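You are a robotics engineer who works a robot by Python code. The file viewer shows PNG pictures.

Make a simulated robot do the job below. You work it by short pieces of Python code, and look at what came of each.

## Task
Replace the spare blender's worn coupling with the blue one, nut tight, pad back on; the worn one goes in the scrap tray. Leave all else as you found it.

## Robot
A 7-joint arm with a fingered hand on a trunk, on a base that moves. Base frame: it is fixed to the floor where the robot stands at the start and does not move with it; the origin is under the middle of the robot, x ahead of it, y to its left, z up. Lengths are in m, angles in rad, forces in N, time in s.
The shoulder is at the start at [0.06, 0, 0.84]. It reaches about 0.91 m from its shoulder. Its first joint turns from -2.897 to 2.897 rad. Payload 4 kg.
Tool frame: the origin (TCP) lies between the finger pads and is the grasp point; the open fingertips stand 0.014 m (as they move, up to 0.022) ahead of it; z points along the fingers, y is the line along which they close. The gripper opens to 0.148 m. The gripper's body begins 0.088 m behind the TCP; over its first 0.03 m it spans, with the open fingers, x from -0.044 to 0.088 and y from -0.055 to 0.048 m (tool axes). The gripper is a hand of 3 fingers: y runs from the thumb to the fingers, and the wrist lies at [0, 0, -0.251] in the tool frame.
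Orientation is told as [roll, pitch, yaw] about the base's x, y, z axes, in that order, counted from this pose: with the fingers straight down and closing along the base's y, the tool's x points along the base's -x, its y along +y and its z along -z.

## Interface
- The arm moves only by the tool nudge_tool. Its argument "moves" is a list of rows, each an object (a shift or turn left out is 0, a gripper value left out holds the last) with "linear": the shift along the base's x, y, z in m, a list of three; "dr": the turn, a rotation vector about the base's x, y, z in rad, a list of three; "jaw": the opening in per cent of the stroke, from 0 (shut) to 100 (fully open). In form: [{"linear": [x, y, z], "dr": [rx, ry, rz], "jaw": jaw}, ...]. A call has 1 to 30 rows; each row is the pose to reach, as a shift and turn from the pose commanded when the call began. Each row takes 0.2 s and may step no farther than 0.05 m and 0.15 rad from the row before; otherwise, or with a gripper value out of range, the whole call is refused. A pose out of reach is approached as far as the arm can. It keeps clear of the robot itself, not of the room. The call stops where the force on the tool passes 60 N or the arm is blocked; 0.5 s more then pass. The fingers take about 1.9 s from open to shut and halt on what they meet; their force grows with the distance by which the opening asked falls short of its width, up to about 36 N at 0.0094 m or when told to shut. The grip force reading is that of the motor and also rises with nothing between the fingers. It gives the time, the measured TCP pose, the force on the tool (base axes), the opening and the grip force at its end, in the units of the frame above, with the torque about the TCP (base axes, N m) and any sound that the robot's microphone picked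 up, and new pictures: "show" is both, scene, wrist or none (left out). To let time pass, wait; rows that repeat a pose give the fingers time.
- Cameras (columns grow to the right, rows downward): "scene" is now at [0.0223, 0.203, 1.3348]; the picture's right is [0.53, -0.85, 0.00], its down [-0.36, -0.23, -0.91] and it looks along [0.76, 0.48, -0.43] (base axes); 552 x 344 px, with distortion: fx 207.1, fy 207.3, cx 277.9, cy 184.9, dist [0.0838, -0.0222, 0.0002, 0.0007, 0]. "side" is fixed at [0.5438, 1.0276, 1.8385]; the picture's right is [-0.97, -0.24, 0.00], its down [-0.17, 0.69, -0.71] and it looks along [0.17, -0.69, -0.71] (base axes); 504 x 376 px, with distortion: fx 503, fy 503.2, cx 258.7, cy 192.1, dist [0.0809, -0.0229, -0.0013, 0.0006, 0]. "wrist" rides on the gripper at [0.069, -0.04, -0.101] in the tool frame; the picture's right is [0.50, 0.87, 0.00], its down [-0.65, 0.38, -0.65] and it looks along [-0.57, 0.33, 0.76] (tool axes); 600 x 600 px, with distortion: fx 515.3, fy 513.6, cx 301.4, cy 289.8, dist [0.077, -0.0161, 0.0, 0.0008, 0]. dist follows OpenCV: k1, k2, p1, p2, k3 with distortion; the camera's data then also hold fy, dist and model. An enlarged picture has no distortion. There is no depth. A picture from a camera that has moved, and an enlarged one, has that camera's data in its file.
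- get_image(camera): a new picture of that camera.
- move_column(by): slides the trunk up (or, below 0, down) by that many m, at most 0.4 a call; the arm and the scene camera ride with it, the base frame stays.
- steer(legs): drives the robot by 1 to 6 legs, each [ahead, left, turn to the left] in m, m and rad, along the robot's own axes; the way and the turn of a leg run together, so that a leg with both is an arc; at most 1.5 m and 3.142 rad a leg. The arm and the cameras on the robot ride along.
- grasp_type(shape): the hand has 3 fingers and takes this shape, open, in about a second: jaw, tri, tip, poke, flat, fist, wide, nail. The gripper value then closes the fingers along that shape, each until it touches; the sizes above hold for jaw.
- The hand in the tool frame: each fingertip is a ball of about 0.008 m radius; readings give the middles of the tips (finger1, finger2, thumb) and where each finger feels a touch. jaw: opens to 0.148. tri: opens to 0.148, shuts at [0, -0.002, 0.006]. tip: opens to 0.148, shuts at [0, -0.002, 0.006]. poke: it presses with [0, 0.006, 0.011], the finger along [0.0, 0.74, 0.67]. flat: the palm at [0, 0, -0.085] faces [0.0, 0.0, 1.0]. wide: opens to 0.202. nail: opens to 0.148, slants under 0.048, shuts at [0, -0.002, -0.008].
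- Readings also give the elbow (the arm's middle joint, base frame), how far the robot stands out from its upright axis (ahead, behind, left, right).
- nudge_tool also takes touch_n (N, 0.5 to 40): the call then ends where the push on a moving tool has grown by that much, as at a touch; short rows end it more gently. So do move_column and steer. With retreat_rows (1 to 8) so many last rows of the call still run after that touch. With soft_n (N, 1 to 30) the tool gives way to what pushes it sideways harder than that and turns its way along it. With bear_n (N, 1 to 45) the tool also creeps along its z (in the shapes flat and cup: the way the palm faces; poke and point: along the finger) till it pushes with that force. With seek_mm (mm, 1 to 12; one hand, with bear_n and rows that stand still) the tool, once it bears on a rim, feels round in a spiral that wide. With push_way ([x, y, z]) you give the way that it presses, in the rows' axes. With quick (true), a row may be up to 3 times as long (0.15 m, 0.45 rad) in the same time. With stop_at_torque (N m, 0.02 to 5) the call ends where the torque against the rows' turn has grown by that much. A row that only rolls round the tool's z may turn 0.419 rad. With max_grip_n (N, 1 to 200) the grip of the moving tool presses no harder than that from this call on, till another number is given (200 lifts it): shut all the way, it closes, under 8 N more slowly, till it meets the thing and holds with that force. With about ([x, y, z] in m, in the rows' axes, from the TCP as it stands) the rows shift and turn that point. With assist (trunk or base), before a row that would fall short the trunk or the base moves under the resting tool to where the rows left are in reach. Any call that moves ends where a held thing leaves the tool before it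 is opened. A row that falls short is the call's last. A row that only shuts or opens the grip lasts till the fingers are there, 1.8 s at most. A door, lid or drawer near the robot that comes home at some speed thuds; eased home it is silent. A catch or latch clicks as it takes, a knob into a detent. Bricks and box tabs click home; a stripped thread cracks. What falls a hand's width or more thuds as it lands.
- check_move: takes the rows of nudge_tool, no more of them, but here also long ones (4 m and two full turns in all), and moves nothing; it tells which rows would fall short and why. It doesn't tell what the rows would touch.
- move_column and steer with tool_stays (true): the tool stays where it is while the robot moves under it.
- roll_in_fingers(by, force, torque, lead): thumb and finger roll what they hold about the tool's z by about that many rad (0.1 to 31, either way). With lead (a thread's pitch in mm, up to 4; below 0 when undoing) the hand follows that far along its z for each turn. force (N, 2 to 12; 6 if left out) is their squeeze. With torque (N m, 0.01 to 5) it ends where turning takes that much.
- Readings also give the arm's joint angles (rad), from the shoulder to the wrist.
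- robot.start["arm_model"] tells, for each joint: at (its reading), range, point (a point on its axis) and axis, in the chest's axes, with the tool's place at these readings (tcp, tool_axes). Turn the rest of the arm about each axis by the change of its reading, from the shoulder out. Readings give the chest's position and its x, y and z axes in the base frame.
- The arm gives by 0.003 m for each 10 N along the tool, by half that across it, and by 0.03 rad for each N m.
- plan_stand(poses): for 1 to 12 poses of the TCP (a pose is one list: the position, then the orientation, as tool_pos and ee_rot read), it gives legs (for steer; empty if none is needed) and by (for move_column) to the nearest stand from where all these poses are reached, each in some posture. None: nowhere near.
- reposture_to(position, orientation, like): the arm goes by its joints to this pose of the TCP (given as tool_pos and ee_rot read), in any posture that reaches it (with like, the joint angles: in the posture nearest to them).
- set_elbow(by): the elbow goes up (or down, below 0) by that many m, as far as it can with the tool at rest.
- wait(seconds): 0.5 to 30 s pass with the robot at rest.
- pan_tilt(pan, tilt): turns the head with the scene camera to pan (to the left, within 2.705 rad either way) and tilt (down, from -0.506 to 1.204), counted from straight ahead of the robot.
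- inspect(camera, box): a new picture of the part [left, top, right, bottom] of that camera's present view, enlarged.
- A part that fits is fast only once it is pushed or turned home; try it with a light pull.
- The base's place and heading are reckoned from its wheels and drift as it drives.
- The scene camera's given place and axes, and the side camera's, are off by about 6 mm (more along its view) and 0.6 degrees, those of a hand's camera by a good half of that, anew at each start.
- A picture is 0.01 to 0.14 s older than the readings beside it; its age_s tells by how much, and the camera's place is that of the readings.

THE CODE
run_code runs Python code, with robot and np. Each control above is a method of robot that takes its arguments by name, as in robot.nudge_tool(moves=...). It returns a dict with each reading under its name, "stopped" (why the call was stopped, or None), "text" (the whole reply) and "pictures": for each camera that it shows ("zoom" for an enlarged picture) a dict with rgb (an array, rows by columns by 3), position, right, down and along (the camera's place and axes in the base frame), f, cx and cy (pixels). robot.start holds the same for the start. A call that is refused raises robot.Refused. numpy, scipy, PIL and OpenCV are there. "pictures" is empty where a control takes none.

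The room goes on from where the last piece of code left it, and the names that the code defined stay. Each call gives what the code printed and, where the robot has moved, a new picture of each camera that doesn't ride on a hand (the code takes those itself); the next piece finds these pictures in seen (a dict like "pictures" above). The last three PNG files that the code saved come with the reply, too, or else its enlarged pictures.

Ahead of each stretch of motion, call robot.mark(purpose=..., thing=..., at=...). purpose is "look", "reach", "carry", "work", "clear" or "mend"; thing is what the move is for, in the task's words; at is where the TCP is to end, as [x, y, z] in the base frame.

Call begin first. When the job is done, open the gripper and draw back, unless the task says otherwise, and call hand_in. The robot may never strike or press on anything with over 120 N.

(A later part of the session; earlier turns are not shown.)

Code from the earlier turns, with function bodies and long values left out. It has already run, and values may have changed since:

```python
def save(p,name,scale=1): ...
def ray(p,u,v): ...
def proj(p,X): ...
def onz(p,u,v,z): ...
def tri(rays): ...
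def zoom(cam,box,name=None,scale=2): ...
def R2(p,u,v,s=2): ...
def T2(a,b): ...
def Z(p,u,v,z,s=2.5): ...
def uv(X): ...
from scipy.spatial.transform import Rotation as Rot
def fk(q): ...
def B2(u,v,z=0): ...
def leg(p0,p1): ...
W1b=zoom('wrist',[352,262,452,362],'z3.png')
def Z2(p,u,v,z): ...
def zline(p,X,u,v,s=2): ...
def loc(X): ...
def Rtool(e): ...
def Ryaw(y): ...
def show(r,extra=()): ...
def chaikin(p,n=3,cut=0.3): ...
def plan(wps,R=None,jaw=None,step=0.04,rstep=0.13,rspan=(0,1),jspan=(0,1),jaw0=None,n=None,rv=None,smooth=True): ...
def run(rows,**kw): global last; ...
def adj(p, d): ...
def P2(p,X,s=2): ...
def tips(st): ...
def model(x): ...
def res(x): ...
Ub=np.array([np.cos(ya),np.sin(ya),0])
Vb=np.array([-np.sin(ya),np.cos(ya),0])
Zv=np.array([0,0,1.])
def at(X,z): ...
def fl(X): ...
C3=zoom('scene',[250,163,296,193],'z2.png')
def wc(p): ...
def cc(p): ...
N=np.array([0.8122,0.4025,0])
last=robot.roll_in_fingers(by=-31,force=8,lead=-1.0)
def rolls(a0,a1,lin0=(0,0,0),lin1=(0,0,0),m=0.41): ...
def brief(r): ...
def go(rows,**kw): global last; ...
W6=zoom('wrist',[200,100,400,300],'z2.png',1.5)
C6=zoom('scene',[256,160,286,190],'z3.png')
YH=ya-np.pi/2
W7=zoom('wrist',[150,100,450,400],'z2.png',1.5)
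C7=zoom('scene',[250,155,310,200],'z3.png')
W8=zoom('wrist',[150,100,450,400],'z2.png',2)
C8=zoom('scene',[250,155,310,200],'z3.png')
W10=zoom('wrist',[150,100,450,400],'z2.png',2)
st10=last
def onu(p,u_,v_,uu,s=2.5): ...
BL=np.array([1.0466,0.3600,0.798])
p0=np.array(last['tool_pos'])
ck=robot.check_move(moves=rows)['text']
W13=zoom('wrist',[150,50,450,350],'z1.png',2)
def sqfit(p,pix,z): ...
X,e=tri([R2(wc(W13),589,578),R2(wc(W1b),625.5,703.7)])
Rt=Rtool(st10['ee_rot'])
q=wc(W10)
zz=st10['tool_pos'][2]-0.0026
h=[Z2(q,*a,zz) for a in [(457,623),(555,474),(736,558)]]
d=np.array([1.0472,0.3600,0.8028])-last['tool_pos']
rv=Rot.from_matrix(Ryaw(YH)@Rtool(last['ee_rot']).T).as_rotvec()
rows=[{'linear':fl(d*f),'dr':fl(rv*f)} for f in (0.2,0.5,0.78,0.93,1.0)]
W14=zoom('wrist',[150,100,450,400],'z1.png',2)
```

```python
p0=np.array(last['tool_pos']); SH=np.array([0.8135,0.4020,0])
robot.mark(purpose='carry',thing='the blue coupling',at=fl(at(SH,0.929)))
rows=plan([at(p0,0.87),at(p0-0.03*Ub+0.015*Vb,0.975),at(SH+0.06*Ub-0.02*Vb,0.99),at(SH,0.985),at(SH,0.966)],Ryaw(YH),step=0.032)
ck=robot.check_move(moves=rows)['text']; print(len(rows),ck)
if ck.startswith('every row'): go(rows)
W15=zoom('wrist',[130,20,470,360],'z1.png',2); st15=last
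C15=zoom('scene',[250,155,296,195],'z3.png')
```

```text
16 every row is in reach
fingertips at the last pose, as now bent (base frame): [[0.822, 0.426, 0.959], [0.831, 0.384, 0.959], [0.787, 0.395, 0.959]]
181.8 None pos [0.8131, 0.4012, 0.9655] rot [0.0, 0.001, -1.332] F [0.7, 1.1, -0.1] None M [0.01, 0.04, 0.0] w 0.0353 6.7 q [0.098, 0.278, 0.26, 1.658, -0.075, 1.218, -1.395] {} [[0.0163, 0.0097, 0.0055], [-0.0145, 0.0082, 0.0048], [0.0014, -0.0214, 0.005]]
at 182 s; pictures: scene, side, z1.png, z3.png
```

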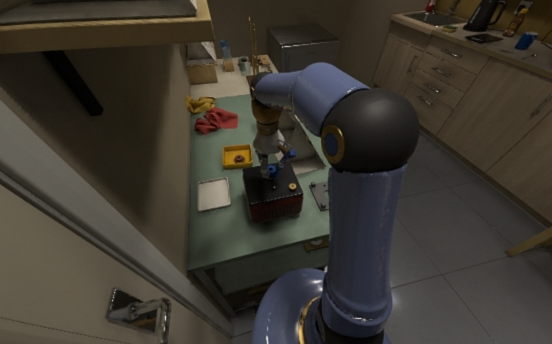

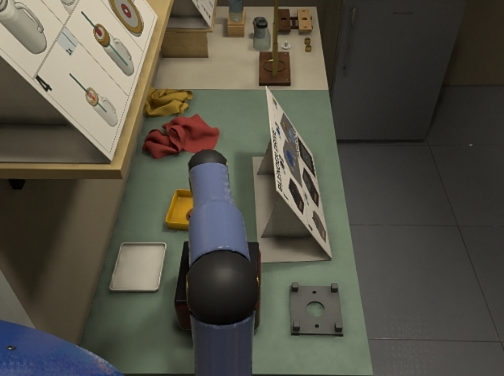

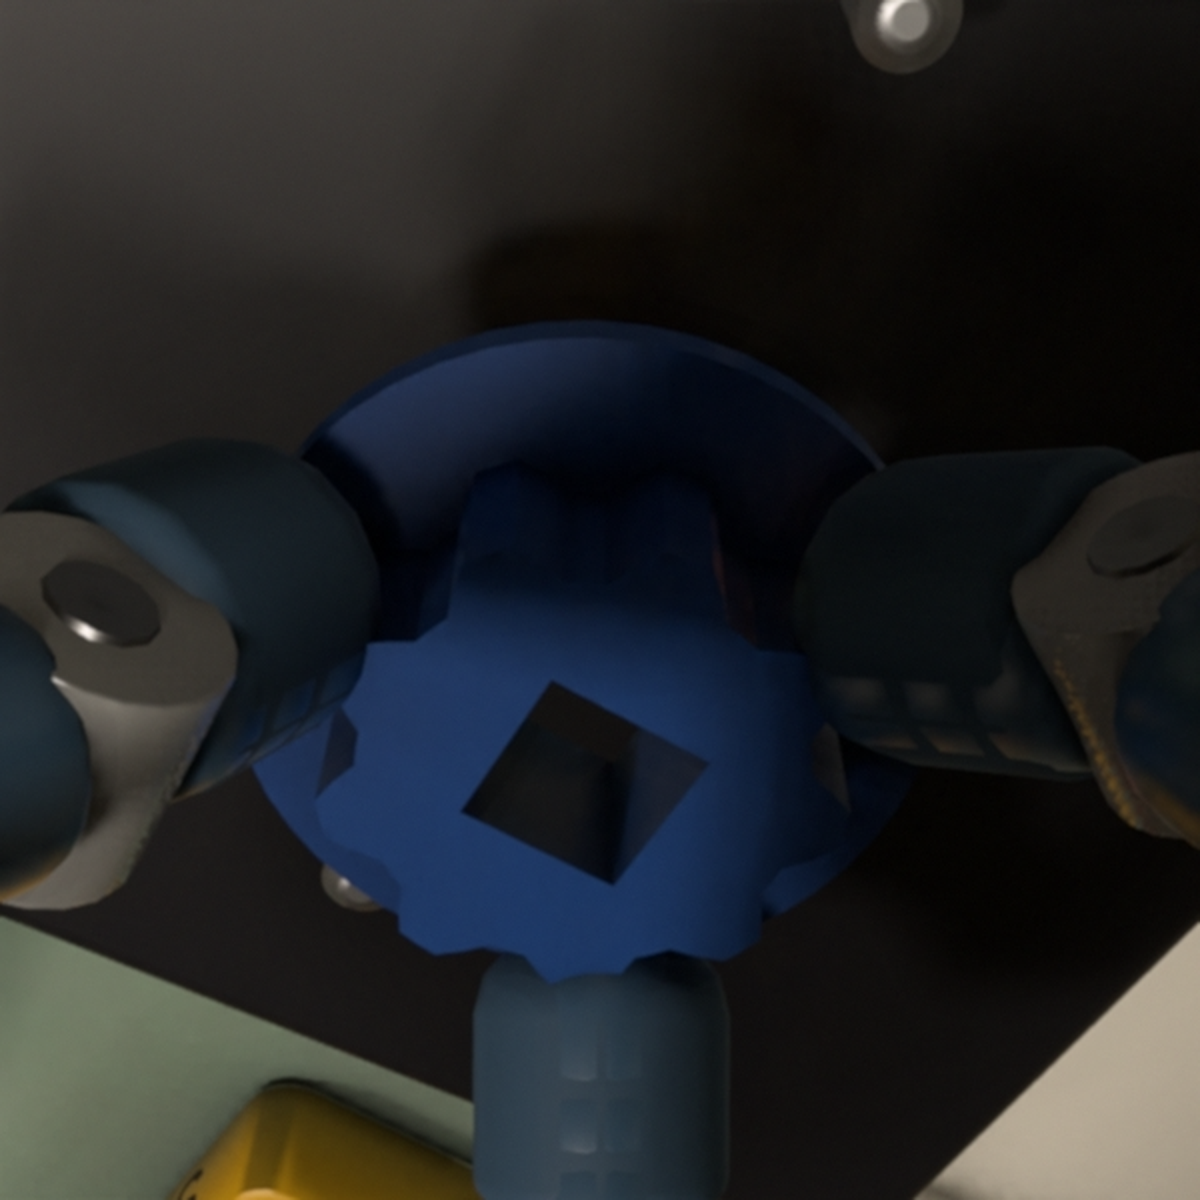

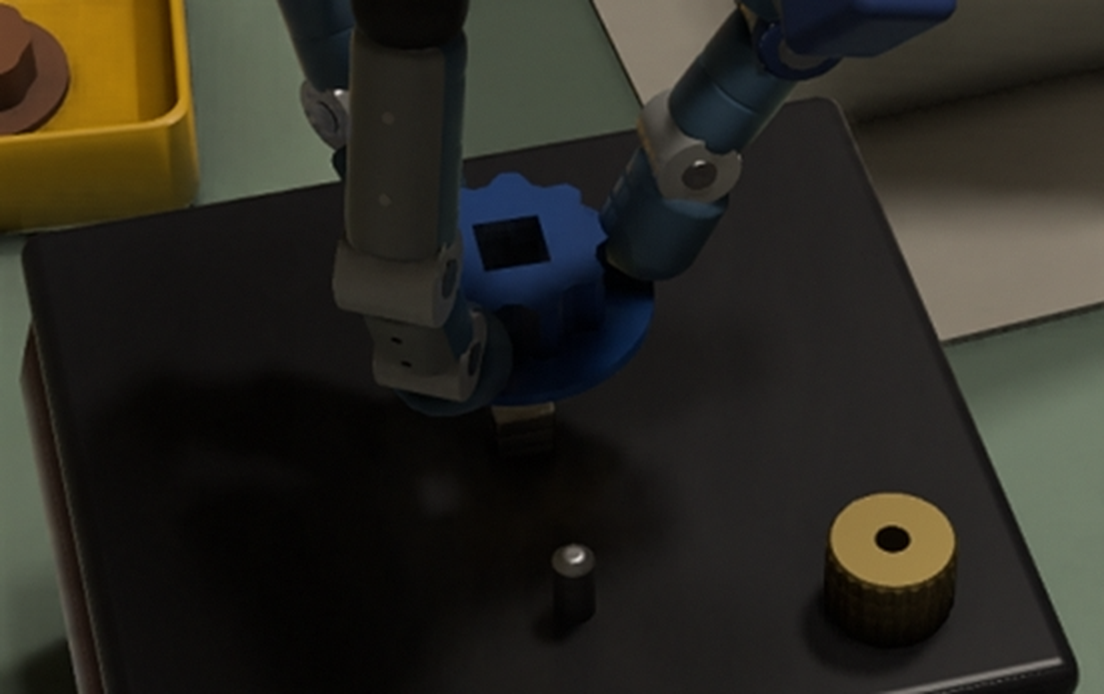

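```python
zt=st15['tool_pos'][2]-0.0046
pix=[(552,680),(709,763),(614,886),(462,811)]
for z in (zt-0.002,zt,zt+0.002): print(sqfit(W15,pix,z))
print('on tray',sqfit(W14,[(547,447),(722,540),(621,677),(449,595)],0.7988))
pinL=Z2(wc(W15),904,18,0.924); print('shaft from pin',pinL-0.0456*Vb)
q=cc(C15)
hs=[Z2(q,*a,zt) for a in [(472,225),(538,215),(551,261),(486,270)]]; print('hole by scene',np.mean(hs,0),[np.degrees(np.arctan2(*(hs[(i+1)%4]-hs[i])[1::-1]))%90 for i in range(4)])
print('pin by scene',Z2(q,574,553,0.924)-0.0456*Vb, Z2(cc(C8),463,492,0.924)-0.0456*Vb,Z2(cc(C7),370,201,0.924)+0.0456*Vb)
hs=[Z2(cc(C7),*a,0.925) for a in [(381,322),(436,314),(447,354),(391,362)]]; print('worn hole by scene',np.mean(hs,0))
```

```text
(array([0.8161, 0.3992, 0.9589]), array([0.0131, 0.0131, 0.0132, 0.0131]), array([11.7206, 12.5903, 11.5779, 12.3802]))
(array([0.8152, 0.4003, 0.9609]), array([0.0129, 0.0129, 0.0129, 0.0129]), array([11.7206, 12.5903, 11.5779, 12.3802]))
(array([0.8142, 0.4013, 0.9629]), array([0.0126, 0.0127, 0.0127, 0.0126]), array([11.7206, 12.5903, 11.5779, 12.3802]))
on tray (array([1.0471, 0.3587, 0.7988]), array([0.0126, 0.0124, 0.0127, 0.0126]), array([11.5823, 13.7285, 12.492 , 13.2111]))
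shaft from pin [0.8139 0.4017 0.924 ]
hole by scene [0.8121 0.4002 0.9609] [np.float64(11.092349745168974), np.float64(11.688815159760836), np.float64(9.936624936282128), np.float64(13.453079048080596)]
pin by scene [0.8119 0.4012 0.924 ] [0.8121 0.4014 0.924 ] [0.8122 0.4021 0.924 ]
worn hole by scene [0.8123 0.4019 0.925 ]
at 182 s; pictures: none, as the robot has not moved
```

```python
d=np.array([-0.0002,0.0005,-0.0235]); rv=np.array([0,0,np.radians(1.4)])
rows=[{'linear':fl([d[0],d[1],d[2]*f]),'dr':fl(rv)} for f in (0.15,0.36,0.57,0.78,0.93,1.0)]
go(rows,touch_n=3)
W16=zoom('wrist',[200,140,400,340],'z1.png',2); st16=last
C16=zoom('scene',[256,162,286,190],'z3.png')
```

```text
183.4 None pos [0.8155, 0.4029, 0.9412] rot [0.0, 0.003, -1.312] F [0.6, 0.1, -0.8] None M [0.0, -0.02, -0.01] w 0.0356 6.6 q [0.098, 0.295, 0.262, 1.709, -0.084, 1.15, -1.407] {} [[0.0157, 0.0084, 0.0061], [-0.0144, 0.0077, 0.0053], [0.0006, -0.0215, 0.0056]]
at 183 s; pictures: scene, side, z1.png, z3.png
```

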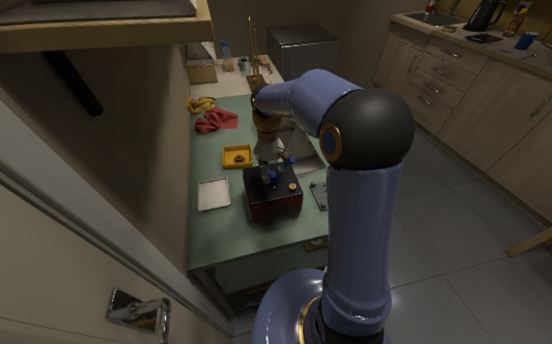

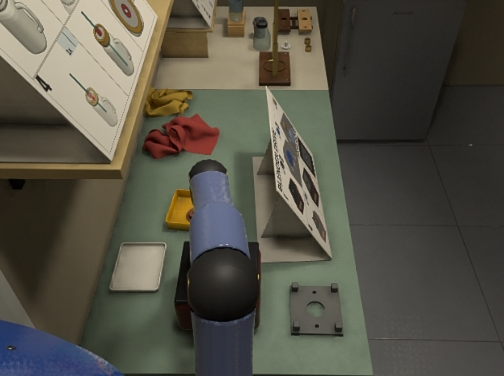

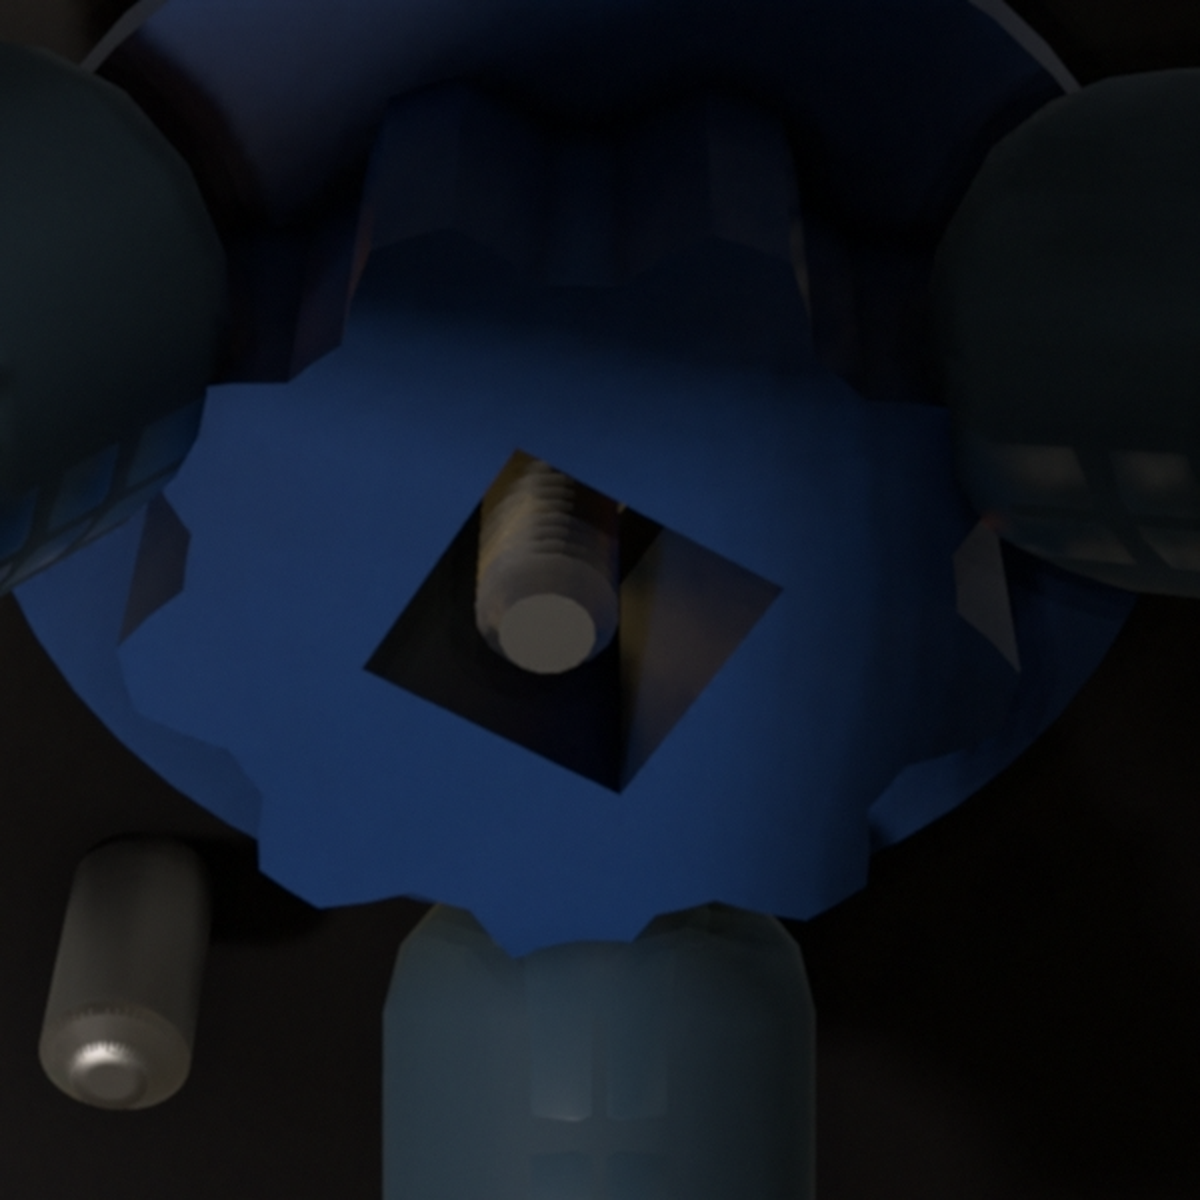

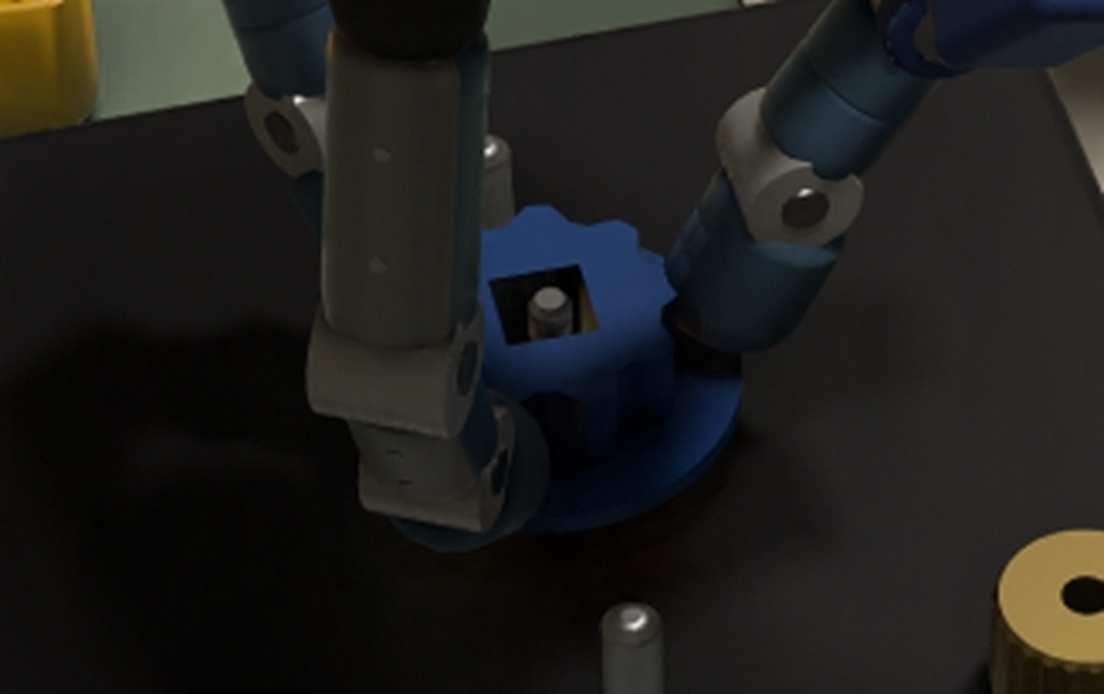

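```python
def diagx(p4):
    a,b,c,d=[np.array([*t,1.]) for t in p4]; v=np.cross(np.cross(a,c),np.cross(b,d)); return v[:2]/v[2]
pw=[(518,448),(783,589),(621,794),(362,668)]; ps=[(488,281),(580,265),(598,329),(507,345)]
Xh,e1=tri([R2(wc(W16),*diagx(pw)),R2(cc(C16),*diagx(ps))]); Xs,e2=tri([R2(wc(W16),546,633),R2(cc(C16),549,298)])
print(Xh,e1,Xs,e2,'stud-hole',Xs-Xh)
print(sqfit(W16,pw,0.938),Z2(wc(W16),546,633,0.939))
cf=Z2(wc(W16),621,794,0.938); print('far corner top',cf,'bottom',Z2(wc(W16),618,587,0.938-0.0155))
```

```text
[0.8136 0.4037 0.941 ] [0.0011610951471687557, 0.0011610951471686657] [0.8128 0.403  0.9416] [0.0010844770591519253, 0.0010844770591519034] stud-hole [-0.0008 -0.0006  0.0006]
(array([0.8161, 0.4011, 0.938 ]), array([0.0128, 0.0127, 0.0129, 0.0128]), array([12.7969, 13.3008, 13.189 , 12.9044])) [0.815  0.4007 0.939 ]
far corner top [0.8238 0.3963 0.938 ] bottom [0.8235 0.3964 0.9225]
at 183 s; pictures: none, as the robot has not moved
```

```python
rv=[0,0,float(np.radians(0.4))]
rows=[{'linear':[-0.0009,-0.0007,-z],'dr':rv} for z in (0.0,0.0012,0.0025,0.004,0.006,0.008,0.01,0.012,0.0135,0.015,0.0165)]
go(rows,touch_n=4)
W17=zoom('wrist',[200,140,400,340],'z1.png',2); st17=last
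C17=zoom('scene',[256,162,286,190],'z3.png')
```

```text
186.3 stopped in row 11: the force on the tool changed by as much as was asked; the commanded pose now lies on the row's line, as far along as the tool got pos [0.8124, 0.4027, 0.9274] rot [-0.003, 0.001, -1.302] F [0.1, -0.3, 1.3] None M [0.01, 0.02, 0.0] w 0.035 8.0 q [0.099, 0.307, 0.262, 1.735, -0.089, 1.112, -1.415] {} [[0.0155, 0.01, 0.0061], [-0.0153, 0.0095, 0.0047], [0.0006, -0.0203, 0.0061]]
at 186 s; pictures: scene, side, z1.png, z3.png
```

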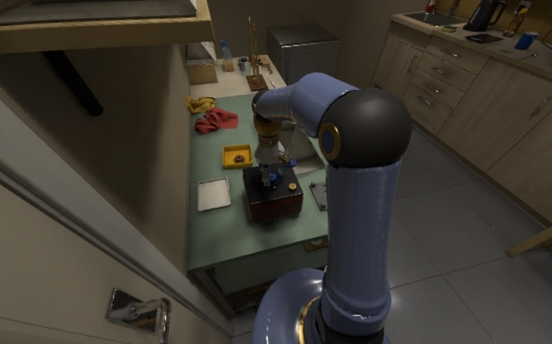

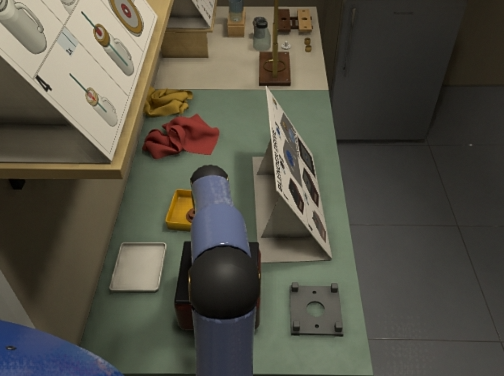

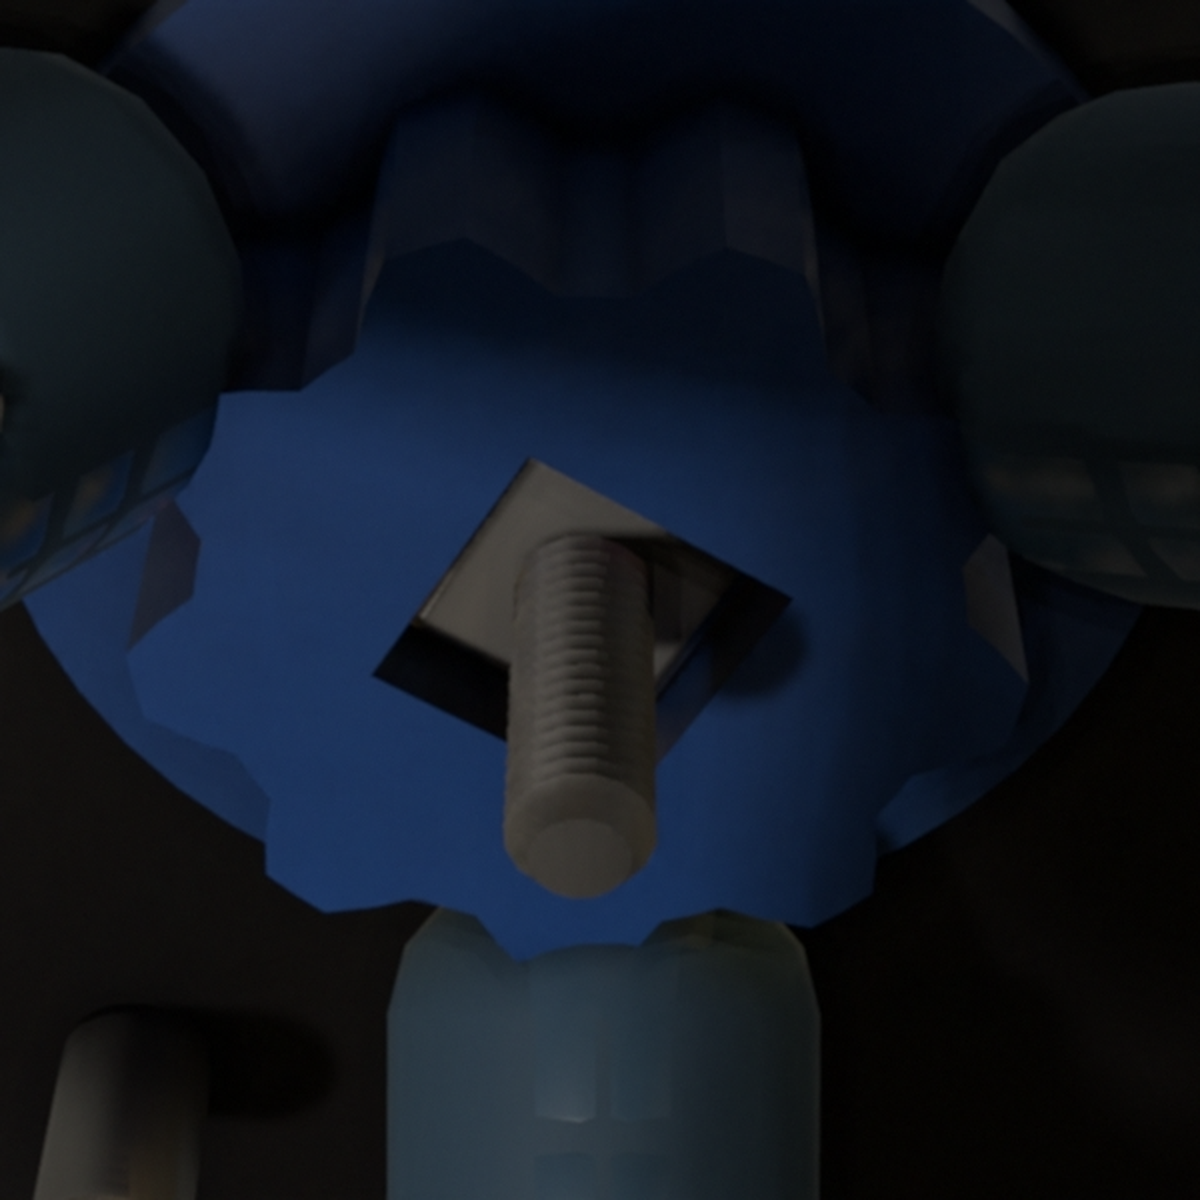

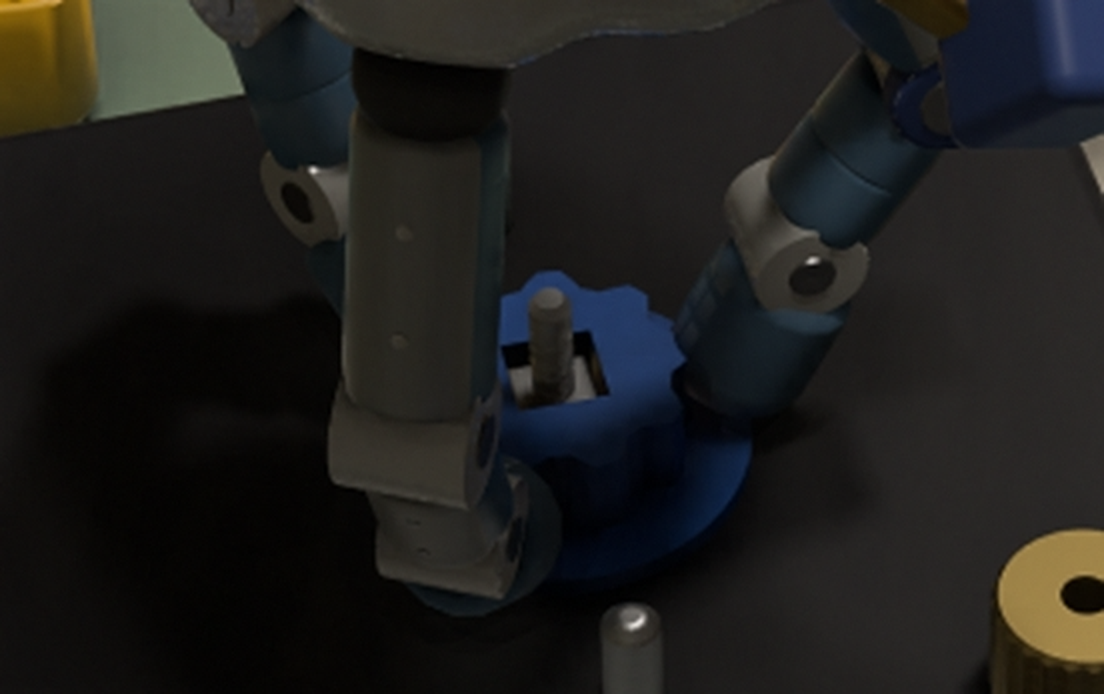

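```python
print('blue top z',zline(cc(C17),np.array([0.8123,0.4019,0]),*diagx([(500,347),(593,332),(609,394),(521,409)])))
NUT=Z2(cc(C8),745,478,0.9265); print('nut by scene',NUT,'by wrist at set-down',Z2(wc(W7),461*4/3,460*4/3,0.9265))
robot.mark(purpose='clear',thing='the blue coupling',at=fl(at(SH,0.965)))
go([{'linear':[0,0,0],'jaw':33}])
if not last.get('touch'):
    NUT=np.array([0.7418,0.4450,0])
    robot.mark(purpose='reach',thing='the nut',at=fl(at(NUT,0.927)))
    p0=np.array(last['tool_pos'])
    rows=plan([at(p0,0.974),at(NUT,0.978),at(NUT,0.948)],Ryaw(-0.65),jaw=27,jaw0=33,jspan=(0.4,0.8),step=0.022,rspan=(0.2,0.9))
    print(len(rows)); go(rows)
W18=zoom('wrist',[150,50,450,350],'z1.png',2); st18=last
C18=zoom('scene',[250,155,310,200],'z3.png')
```

```text
blue top z 0.924721468051925
nut by scene [0.7421 0.4451 0.9265] by wrist at set-down [0.7418 0.4456 0.9265]
187.8 None pos [0.8126, 0.4027, 0.9269] rot [-0.001, 0.001, -1.302] F [0.0, 1.0, 0.7] [-0.16, 0.15, 1.09] M [0.0, -0.02, -0.04] w 0.0498 0.0 q [0.099, 0.309, 0.262, 1.737, -0.087, 1.11, -1.415] {} None
10
190.2 None pos [0.7417, 0.446, 0.9467] rot [0.0, -0.003, -0.651] F [1.0, 0.0, -0.2] None M [0.02, 0.01, -0.01] w 0.0416 0.1 q [0.283, 0.112, 0.274, 1.929, -0.03, 1.103, -2.253] {} None
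at 190 s; pictures: scene, side, z1.png, z3.png
```

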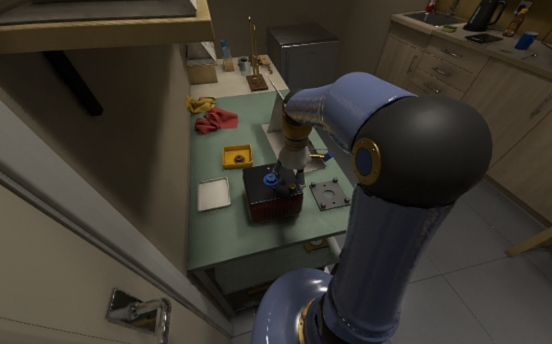

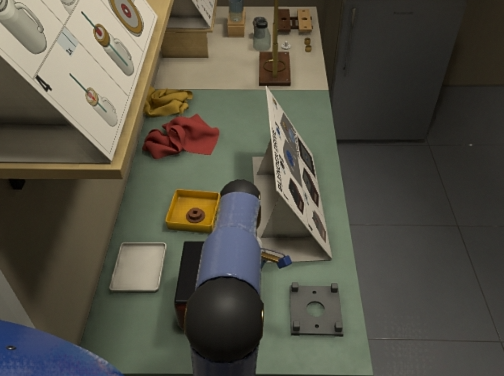

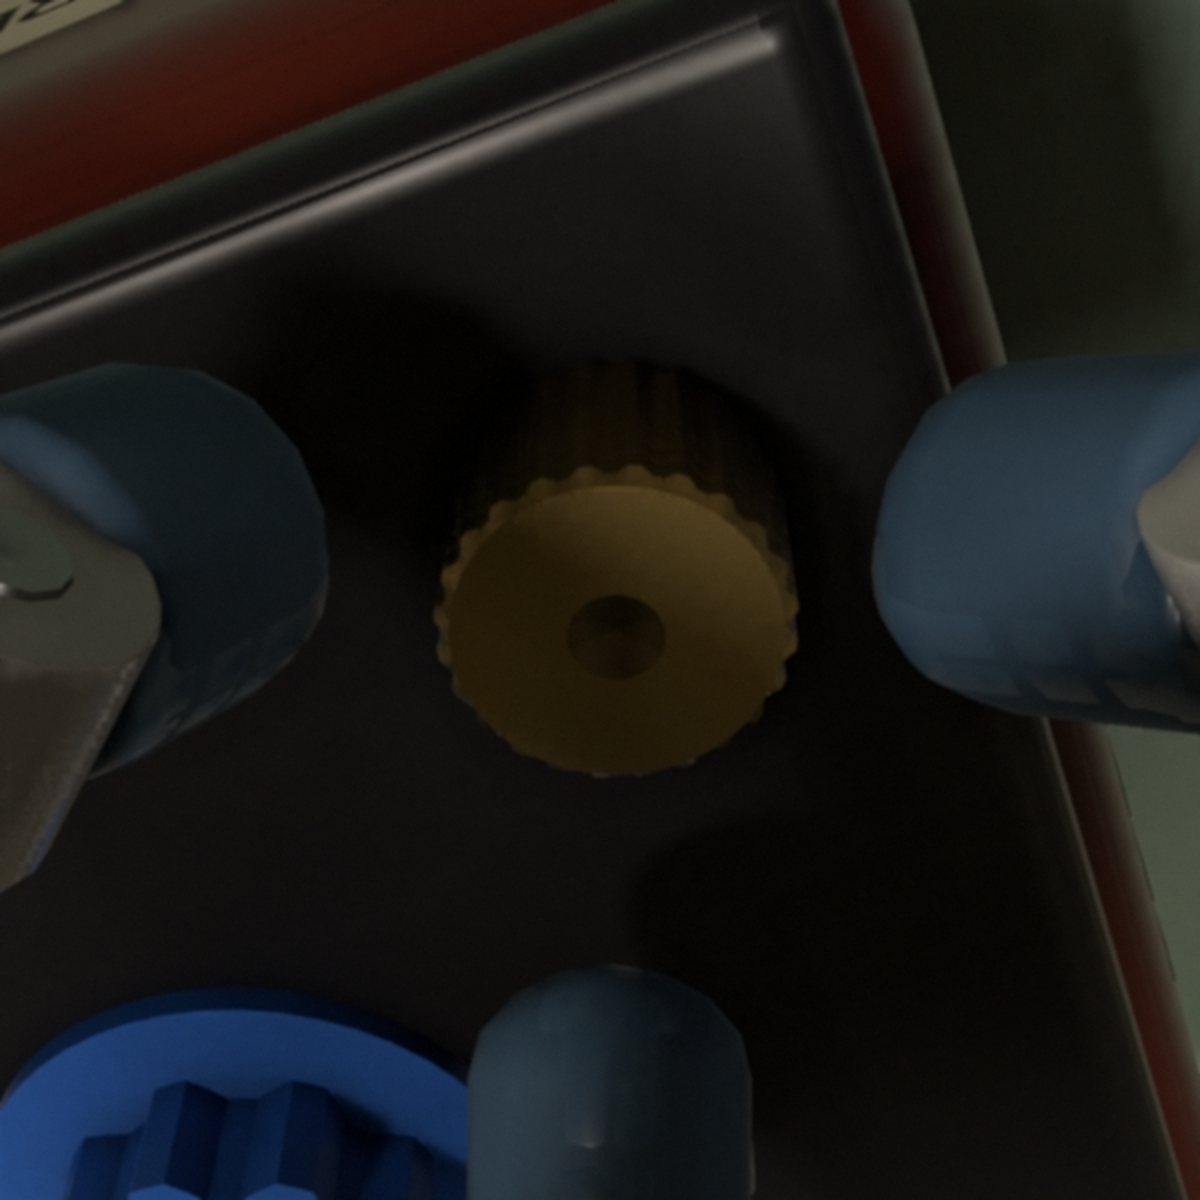

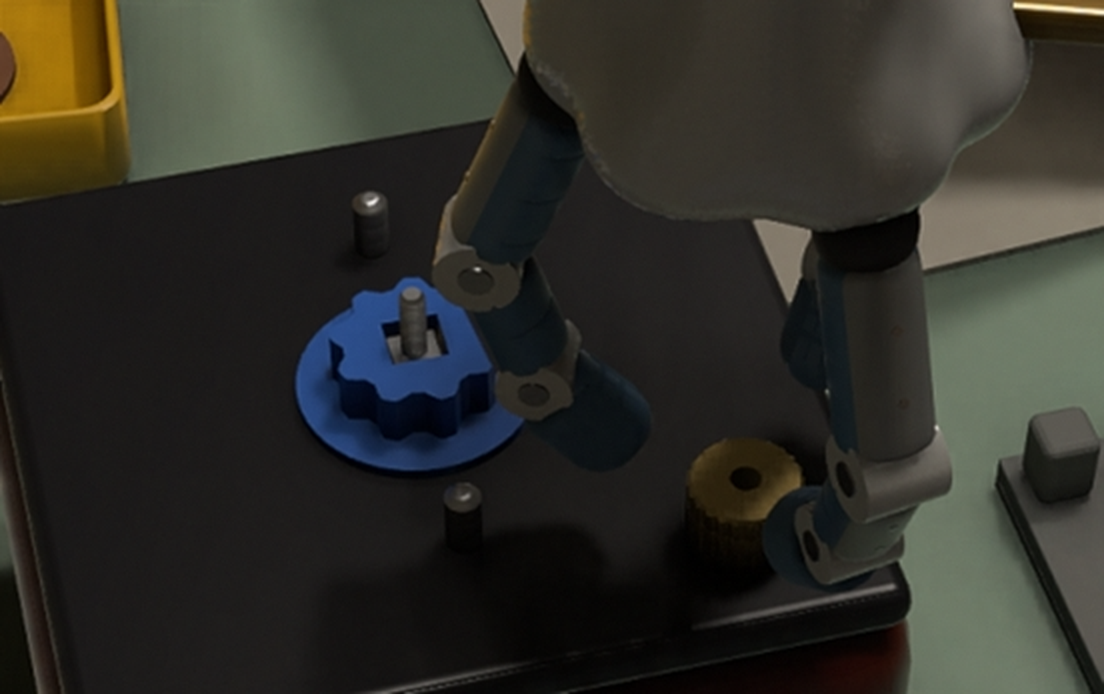

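```python
Xn=Z2(wc(W18),616,637,0.9262); print(Xn)
d=at((Xn+NUT)/2,0.9272)-last['tool_pos']
rows=[{'linear':fl(d*f)} for f in (0.25,0.6,0.88,1.0)]; rows.append(dict(rows[-1],jaw=0))
go(rows,max_grip_n=10); print(last['fingertips']); st19=last
W19=zoom('wrist',[200,160,400,360])
if last.get('touch') and all(t is not None and t[2]<0.011 for t in last['touch']):
    robot.mark(purpose='carry',thing='the nut',at=fl(at(N,0.947)))
    p0=np.array(last['tool_pos']); N=np.array([0.8122,0.4020,0])
    rows=plan([at(p0,0.975),at(N,0.98),at(N,0.962)],Ryaw(0.07),step=0.02,rspan=(0.15,0.9))
    print(len(rows)); go(rows)
W20=zoom('wrist',[200,100,400,300],'z1.png',1.5); st20=last
W20b=zoom('wrist',[200,160,400,360],'z2.png',1.5)
C20=zoom('scene',[256,160,286,190],'z3.png')
```

```text
[0.7437 0.446  0.9262]
192.7 None pos [0.7428, 0.4432, 0.929] rot [0.0, -0.003, -0.651] F [0.0, 0.0, -0.1] None M [-0.04, 0.04, 0.01] w 0.0225 6.9 q [0.278, 0.136, 0.276, 1.962, -0.038, 1.047, -2.239] {} [[0.0094, 0.0065, 0.0041], [-0.0109, 0.0061, 0.0051], [-0.0008, -0.0123, 0.0047]]
[[0.0151, 0.0093, 0.0044], [-0.0157, 0.0092, 0.005], [-0.0001, -0.0179, 0.0052]]
10
195.2 None pos [0.8127, 0.4004, 0.9615] rot [0.002, 0.0, 0.076] F [0.2, 0.6, -0.1] None M [0.01, -0.02, 0.0] w 0.0213 7.7 q [0.206, 0.288, 0.391, 1.667, -0.115, 1.213, -2.772] {} [[0.0104, 0.0073, 0.0053], [-0.0101, 0.0067, 0.0053], [-0.0009, -0.0121, 0.0046]]
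at 195 s; pictures: scene, side, z1.png, z2.png, z3.png
```

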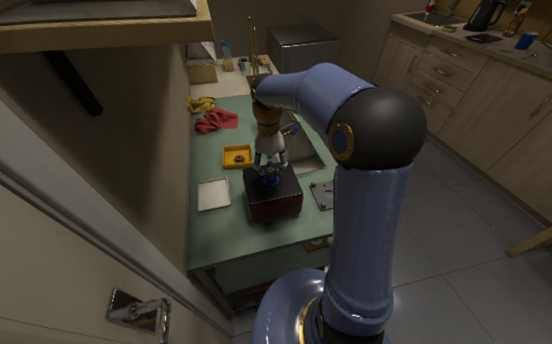

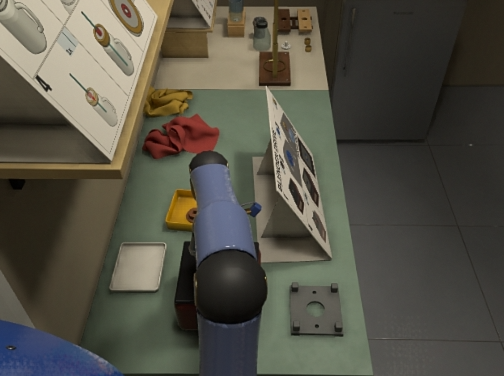

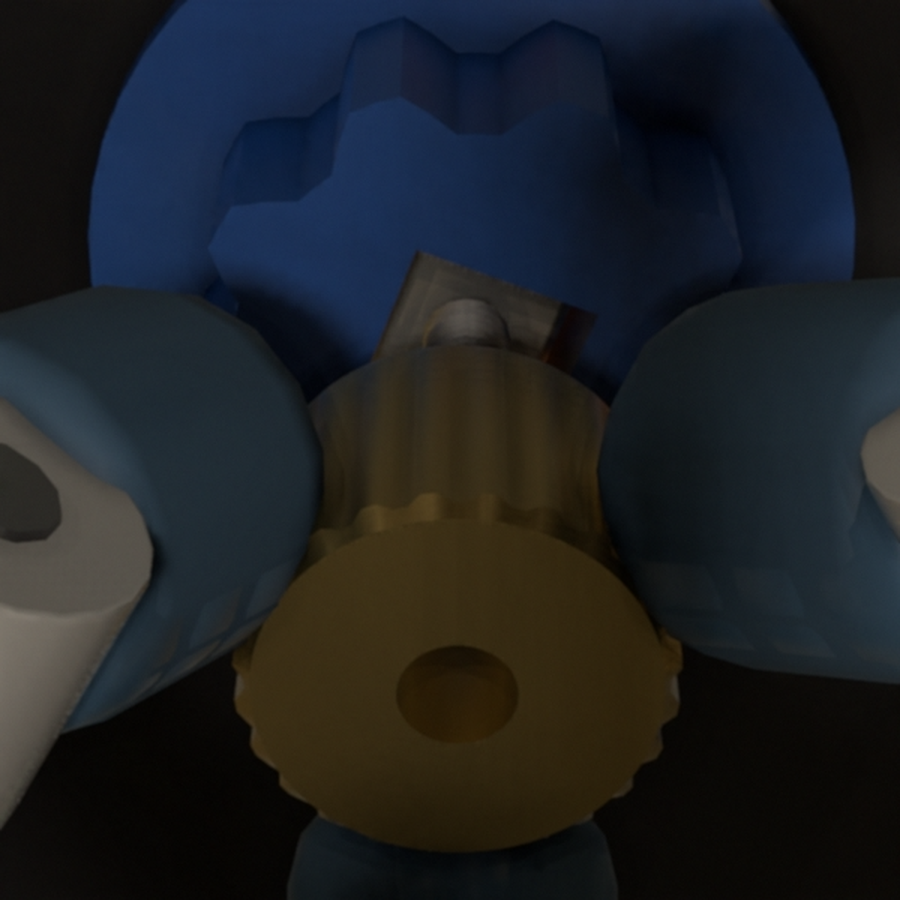

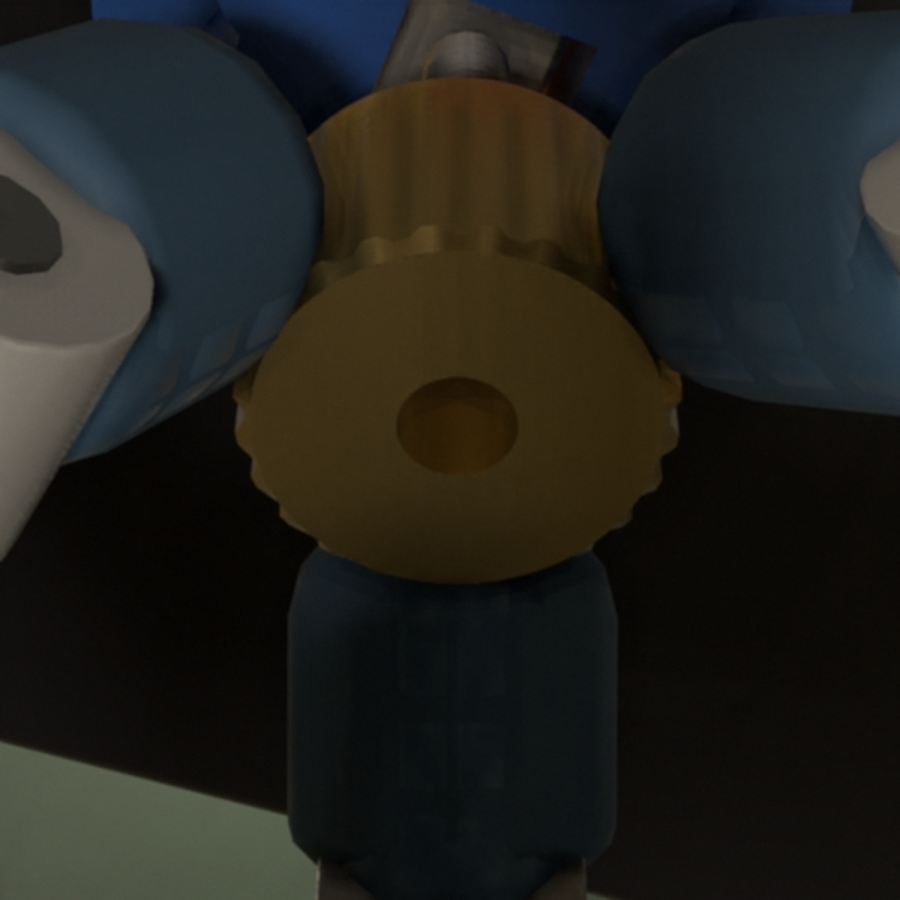

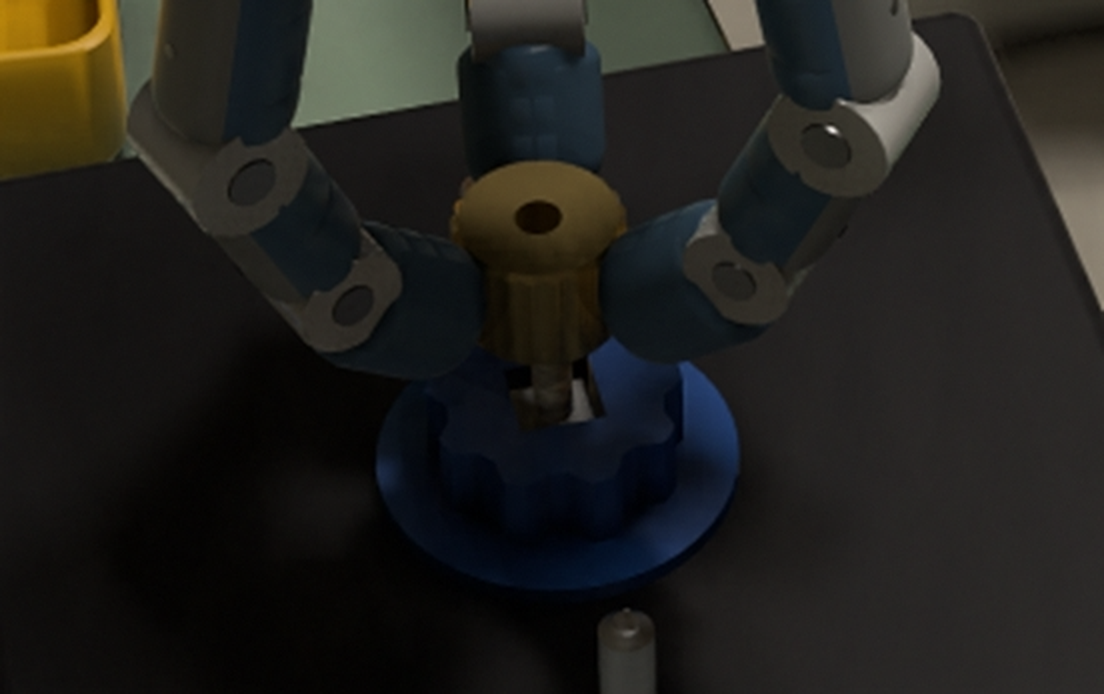

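```python
def nutoff(Wp,wc_corners,wn,Cp,cn,s=1.5):
    q=wc(Wp); c=[Z(q,*a,0.925,s) for a in wc_corners]
    e=c[1]-c[0]; L=np.linalg.norm(e); e/=L; n=np.cross(Zv,e)
    if n@(np.array(q['position'])-c[0])>0: n=-n
    Sw=(c[0]+c[1])/2+n*0.00628
    o1,d1=R2(q,*wn,s); o2,d2=R2(cc(Cp),*cn)
    Ss=np.array([0.8123,0.4019,0.925])
    X,err=tri([(o1-at(Sw,0),d1),(o2-at(Ss,0),d2)])
    print('edge',L,'shaft(w)',Sw,'nut top rel',X,err)
    return X
X=nutoff(W20,[(418,251),(597,315)],(458,694),C20,(538,216))
Xr=nutoff(W6,[(394,240),(572,300)],(471,694),C6,(560,192))
print('tcp now',st20['tool_pos'])
for pz in (0.958,0.96,0.962): print(Z2(cc(C20),538,216,pz))
print('nut when threaded (scene):',Z2(cc(C3),502,236,0.9425))
```

```text
edge 0.012567943329479808 shaft(w) [0.8144 0.4044 0.925 ] nut top rel [ 0.0009 -0.0003  0.9607] [0.00028300371077801917, 0.0002830037107779856]
edge 0.012586276593200673 shaft(w) [0.814  0.4037 0.925 ] nut top rel [-0.0023 -0.0002  0.9656] [0.00033396931417922256, 0.0003339693141791897]
tcp now [0.8127, 0.4004, 0.9615]
[0.8131 0.399  0.958 ]
[0.813 0.401 0.96 ]
[0.8129 0.403  0.962 ]
nut when threaded (scene): [0.8122 0.4013 0.9425]
at 195 s; pictures: none, as the robot has not moved
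```

```python
rows=[{'linear':[-0.001,0.0002,-z]} for z in (0.0005,0.002,0.0035,0.005,0.0065,0.008,0.010,0.012,0.0135,0.015,0.0165,0.018)]
go(rows,touch_n=3); st21=last
W21=zoom('wrist',[200,160,400,360],'z2.png',1.5)
C21=zoom('scene',[256,160,286,190],'z3.png')
```

```text
198.1 stopped in row 12: the force on the tool changed by as much as was asked; the commanded pose now lies on the row's line, as far along as the tool got pos [0.8112, 0.4006, 0.9484] rot [0.001, -0.001, 0.075] F [-0.1, -0.6, -0.9] None M [-0.01, -0.02, 0.03] w 0.0213 8.3 q [0.208, 0.298, 0.389, 1.698, -0.122, 1.169, -2.766] {} [[0.0098, 0.0072, 0.0064], [-0.0113, 0.0062, 0.0054], [-0.0001, -0.0119, 0.0048]]
at 198 s; pictures: scene, side, z2.png, z3.png
```

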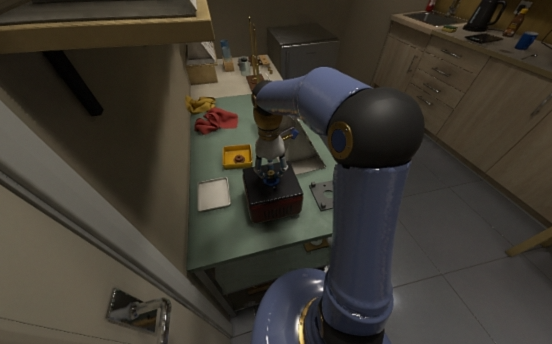

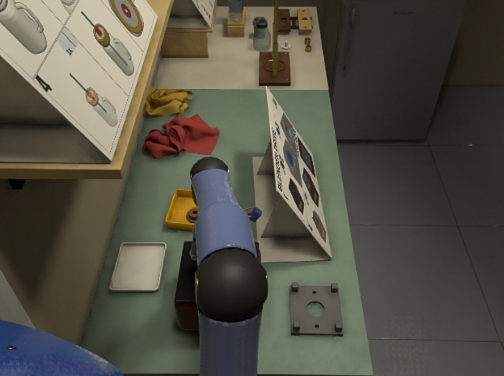

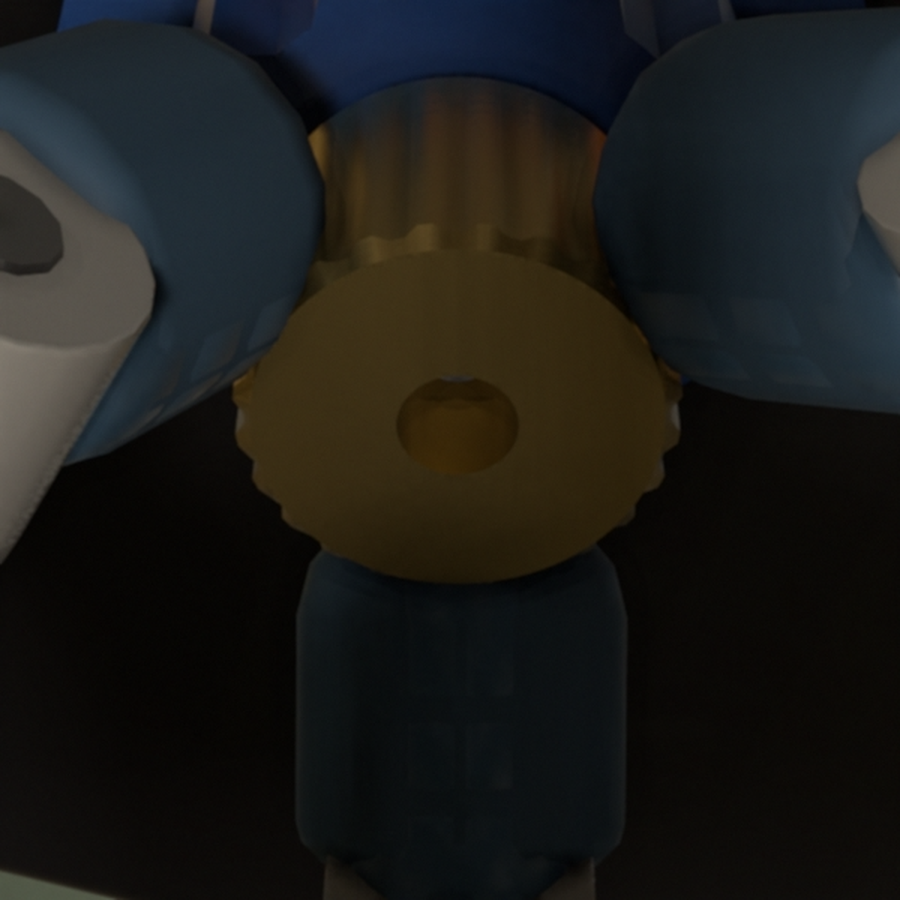

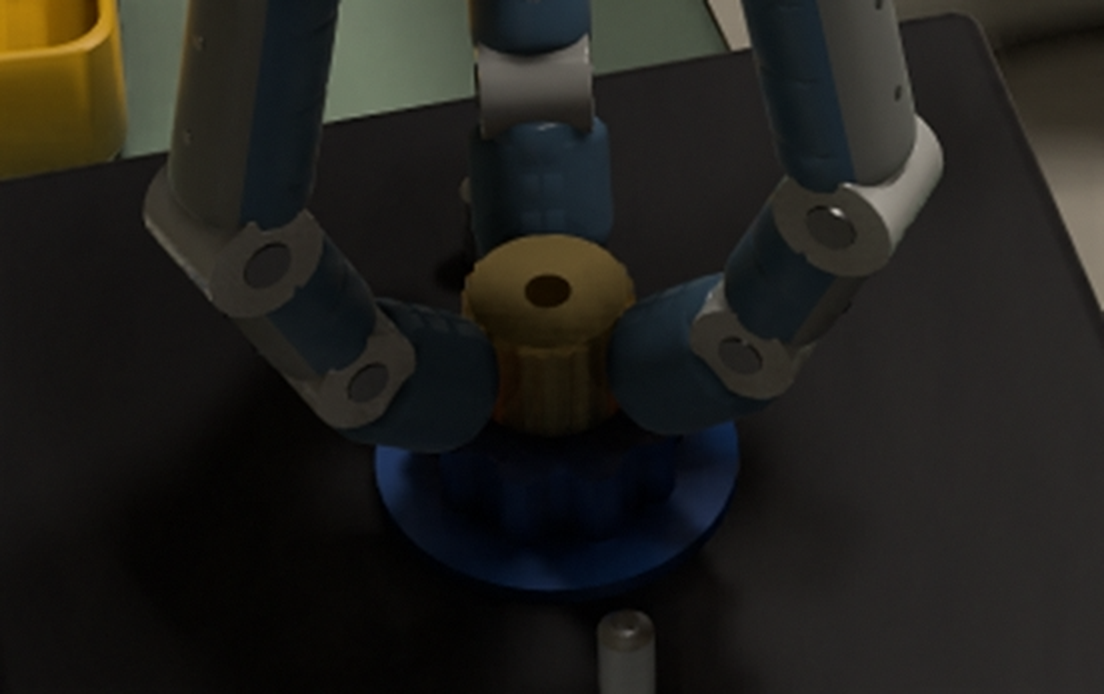

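```python
robot.mark(purpose='work',thing='the nut',at=fl(at(N,0.944)))
rows=[{'linear':[0,0,-0.001]}]+rolls(0,-5.5,lin0=(0,0,-0.001),lin1=(0,0,-0.002))
go(rows,stop_at_torque=0.15); print(last['text'].split('head pan')[1])
C22=zoom('scene',[256,160,286,190],'z3.png')
W22=zoom('wrist',[200,160,400,360],'z2.png',1.5)
```

```text
201.9 None pos [0.8113, 0.4011, 0.9455] rot [-0.004, 0.003, 0.852] F [0.9, -1.3, 3.4] None M [0.0, -0.03, 0.04] w 0.0208 10.0 q [-0.431, 0.297, -0.391, 1.707, 0.122, 1.157, 2.534] {} [[0.0097, 0.0067, 0.0068], [-0.0115, 0.0068, 0.0049], [0.0002, -0.0113, 0.0046]]
, tilt: [-0.248, 0.852]
at 202 s; pictures: scene, side, z3.png, z2.png
```

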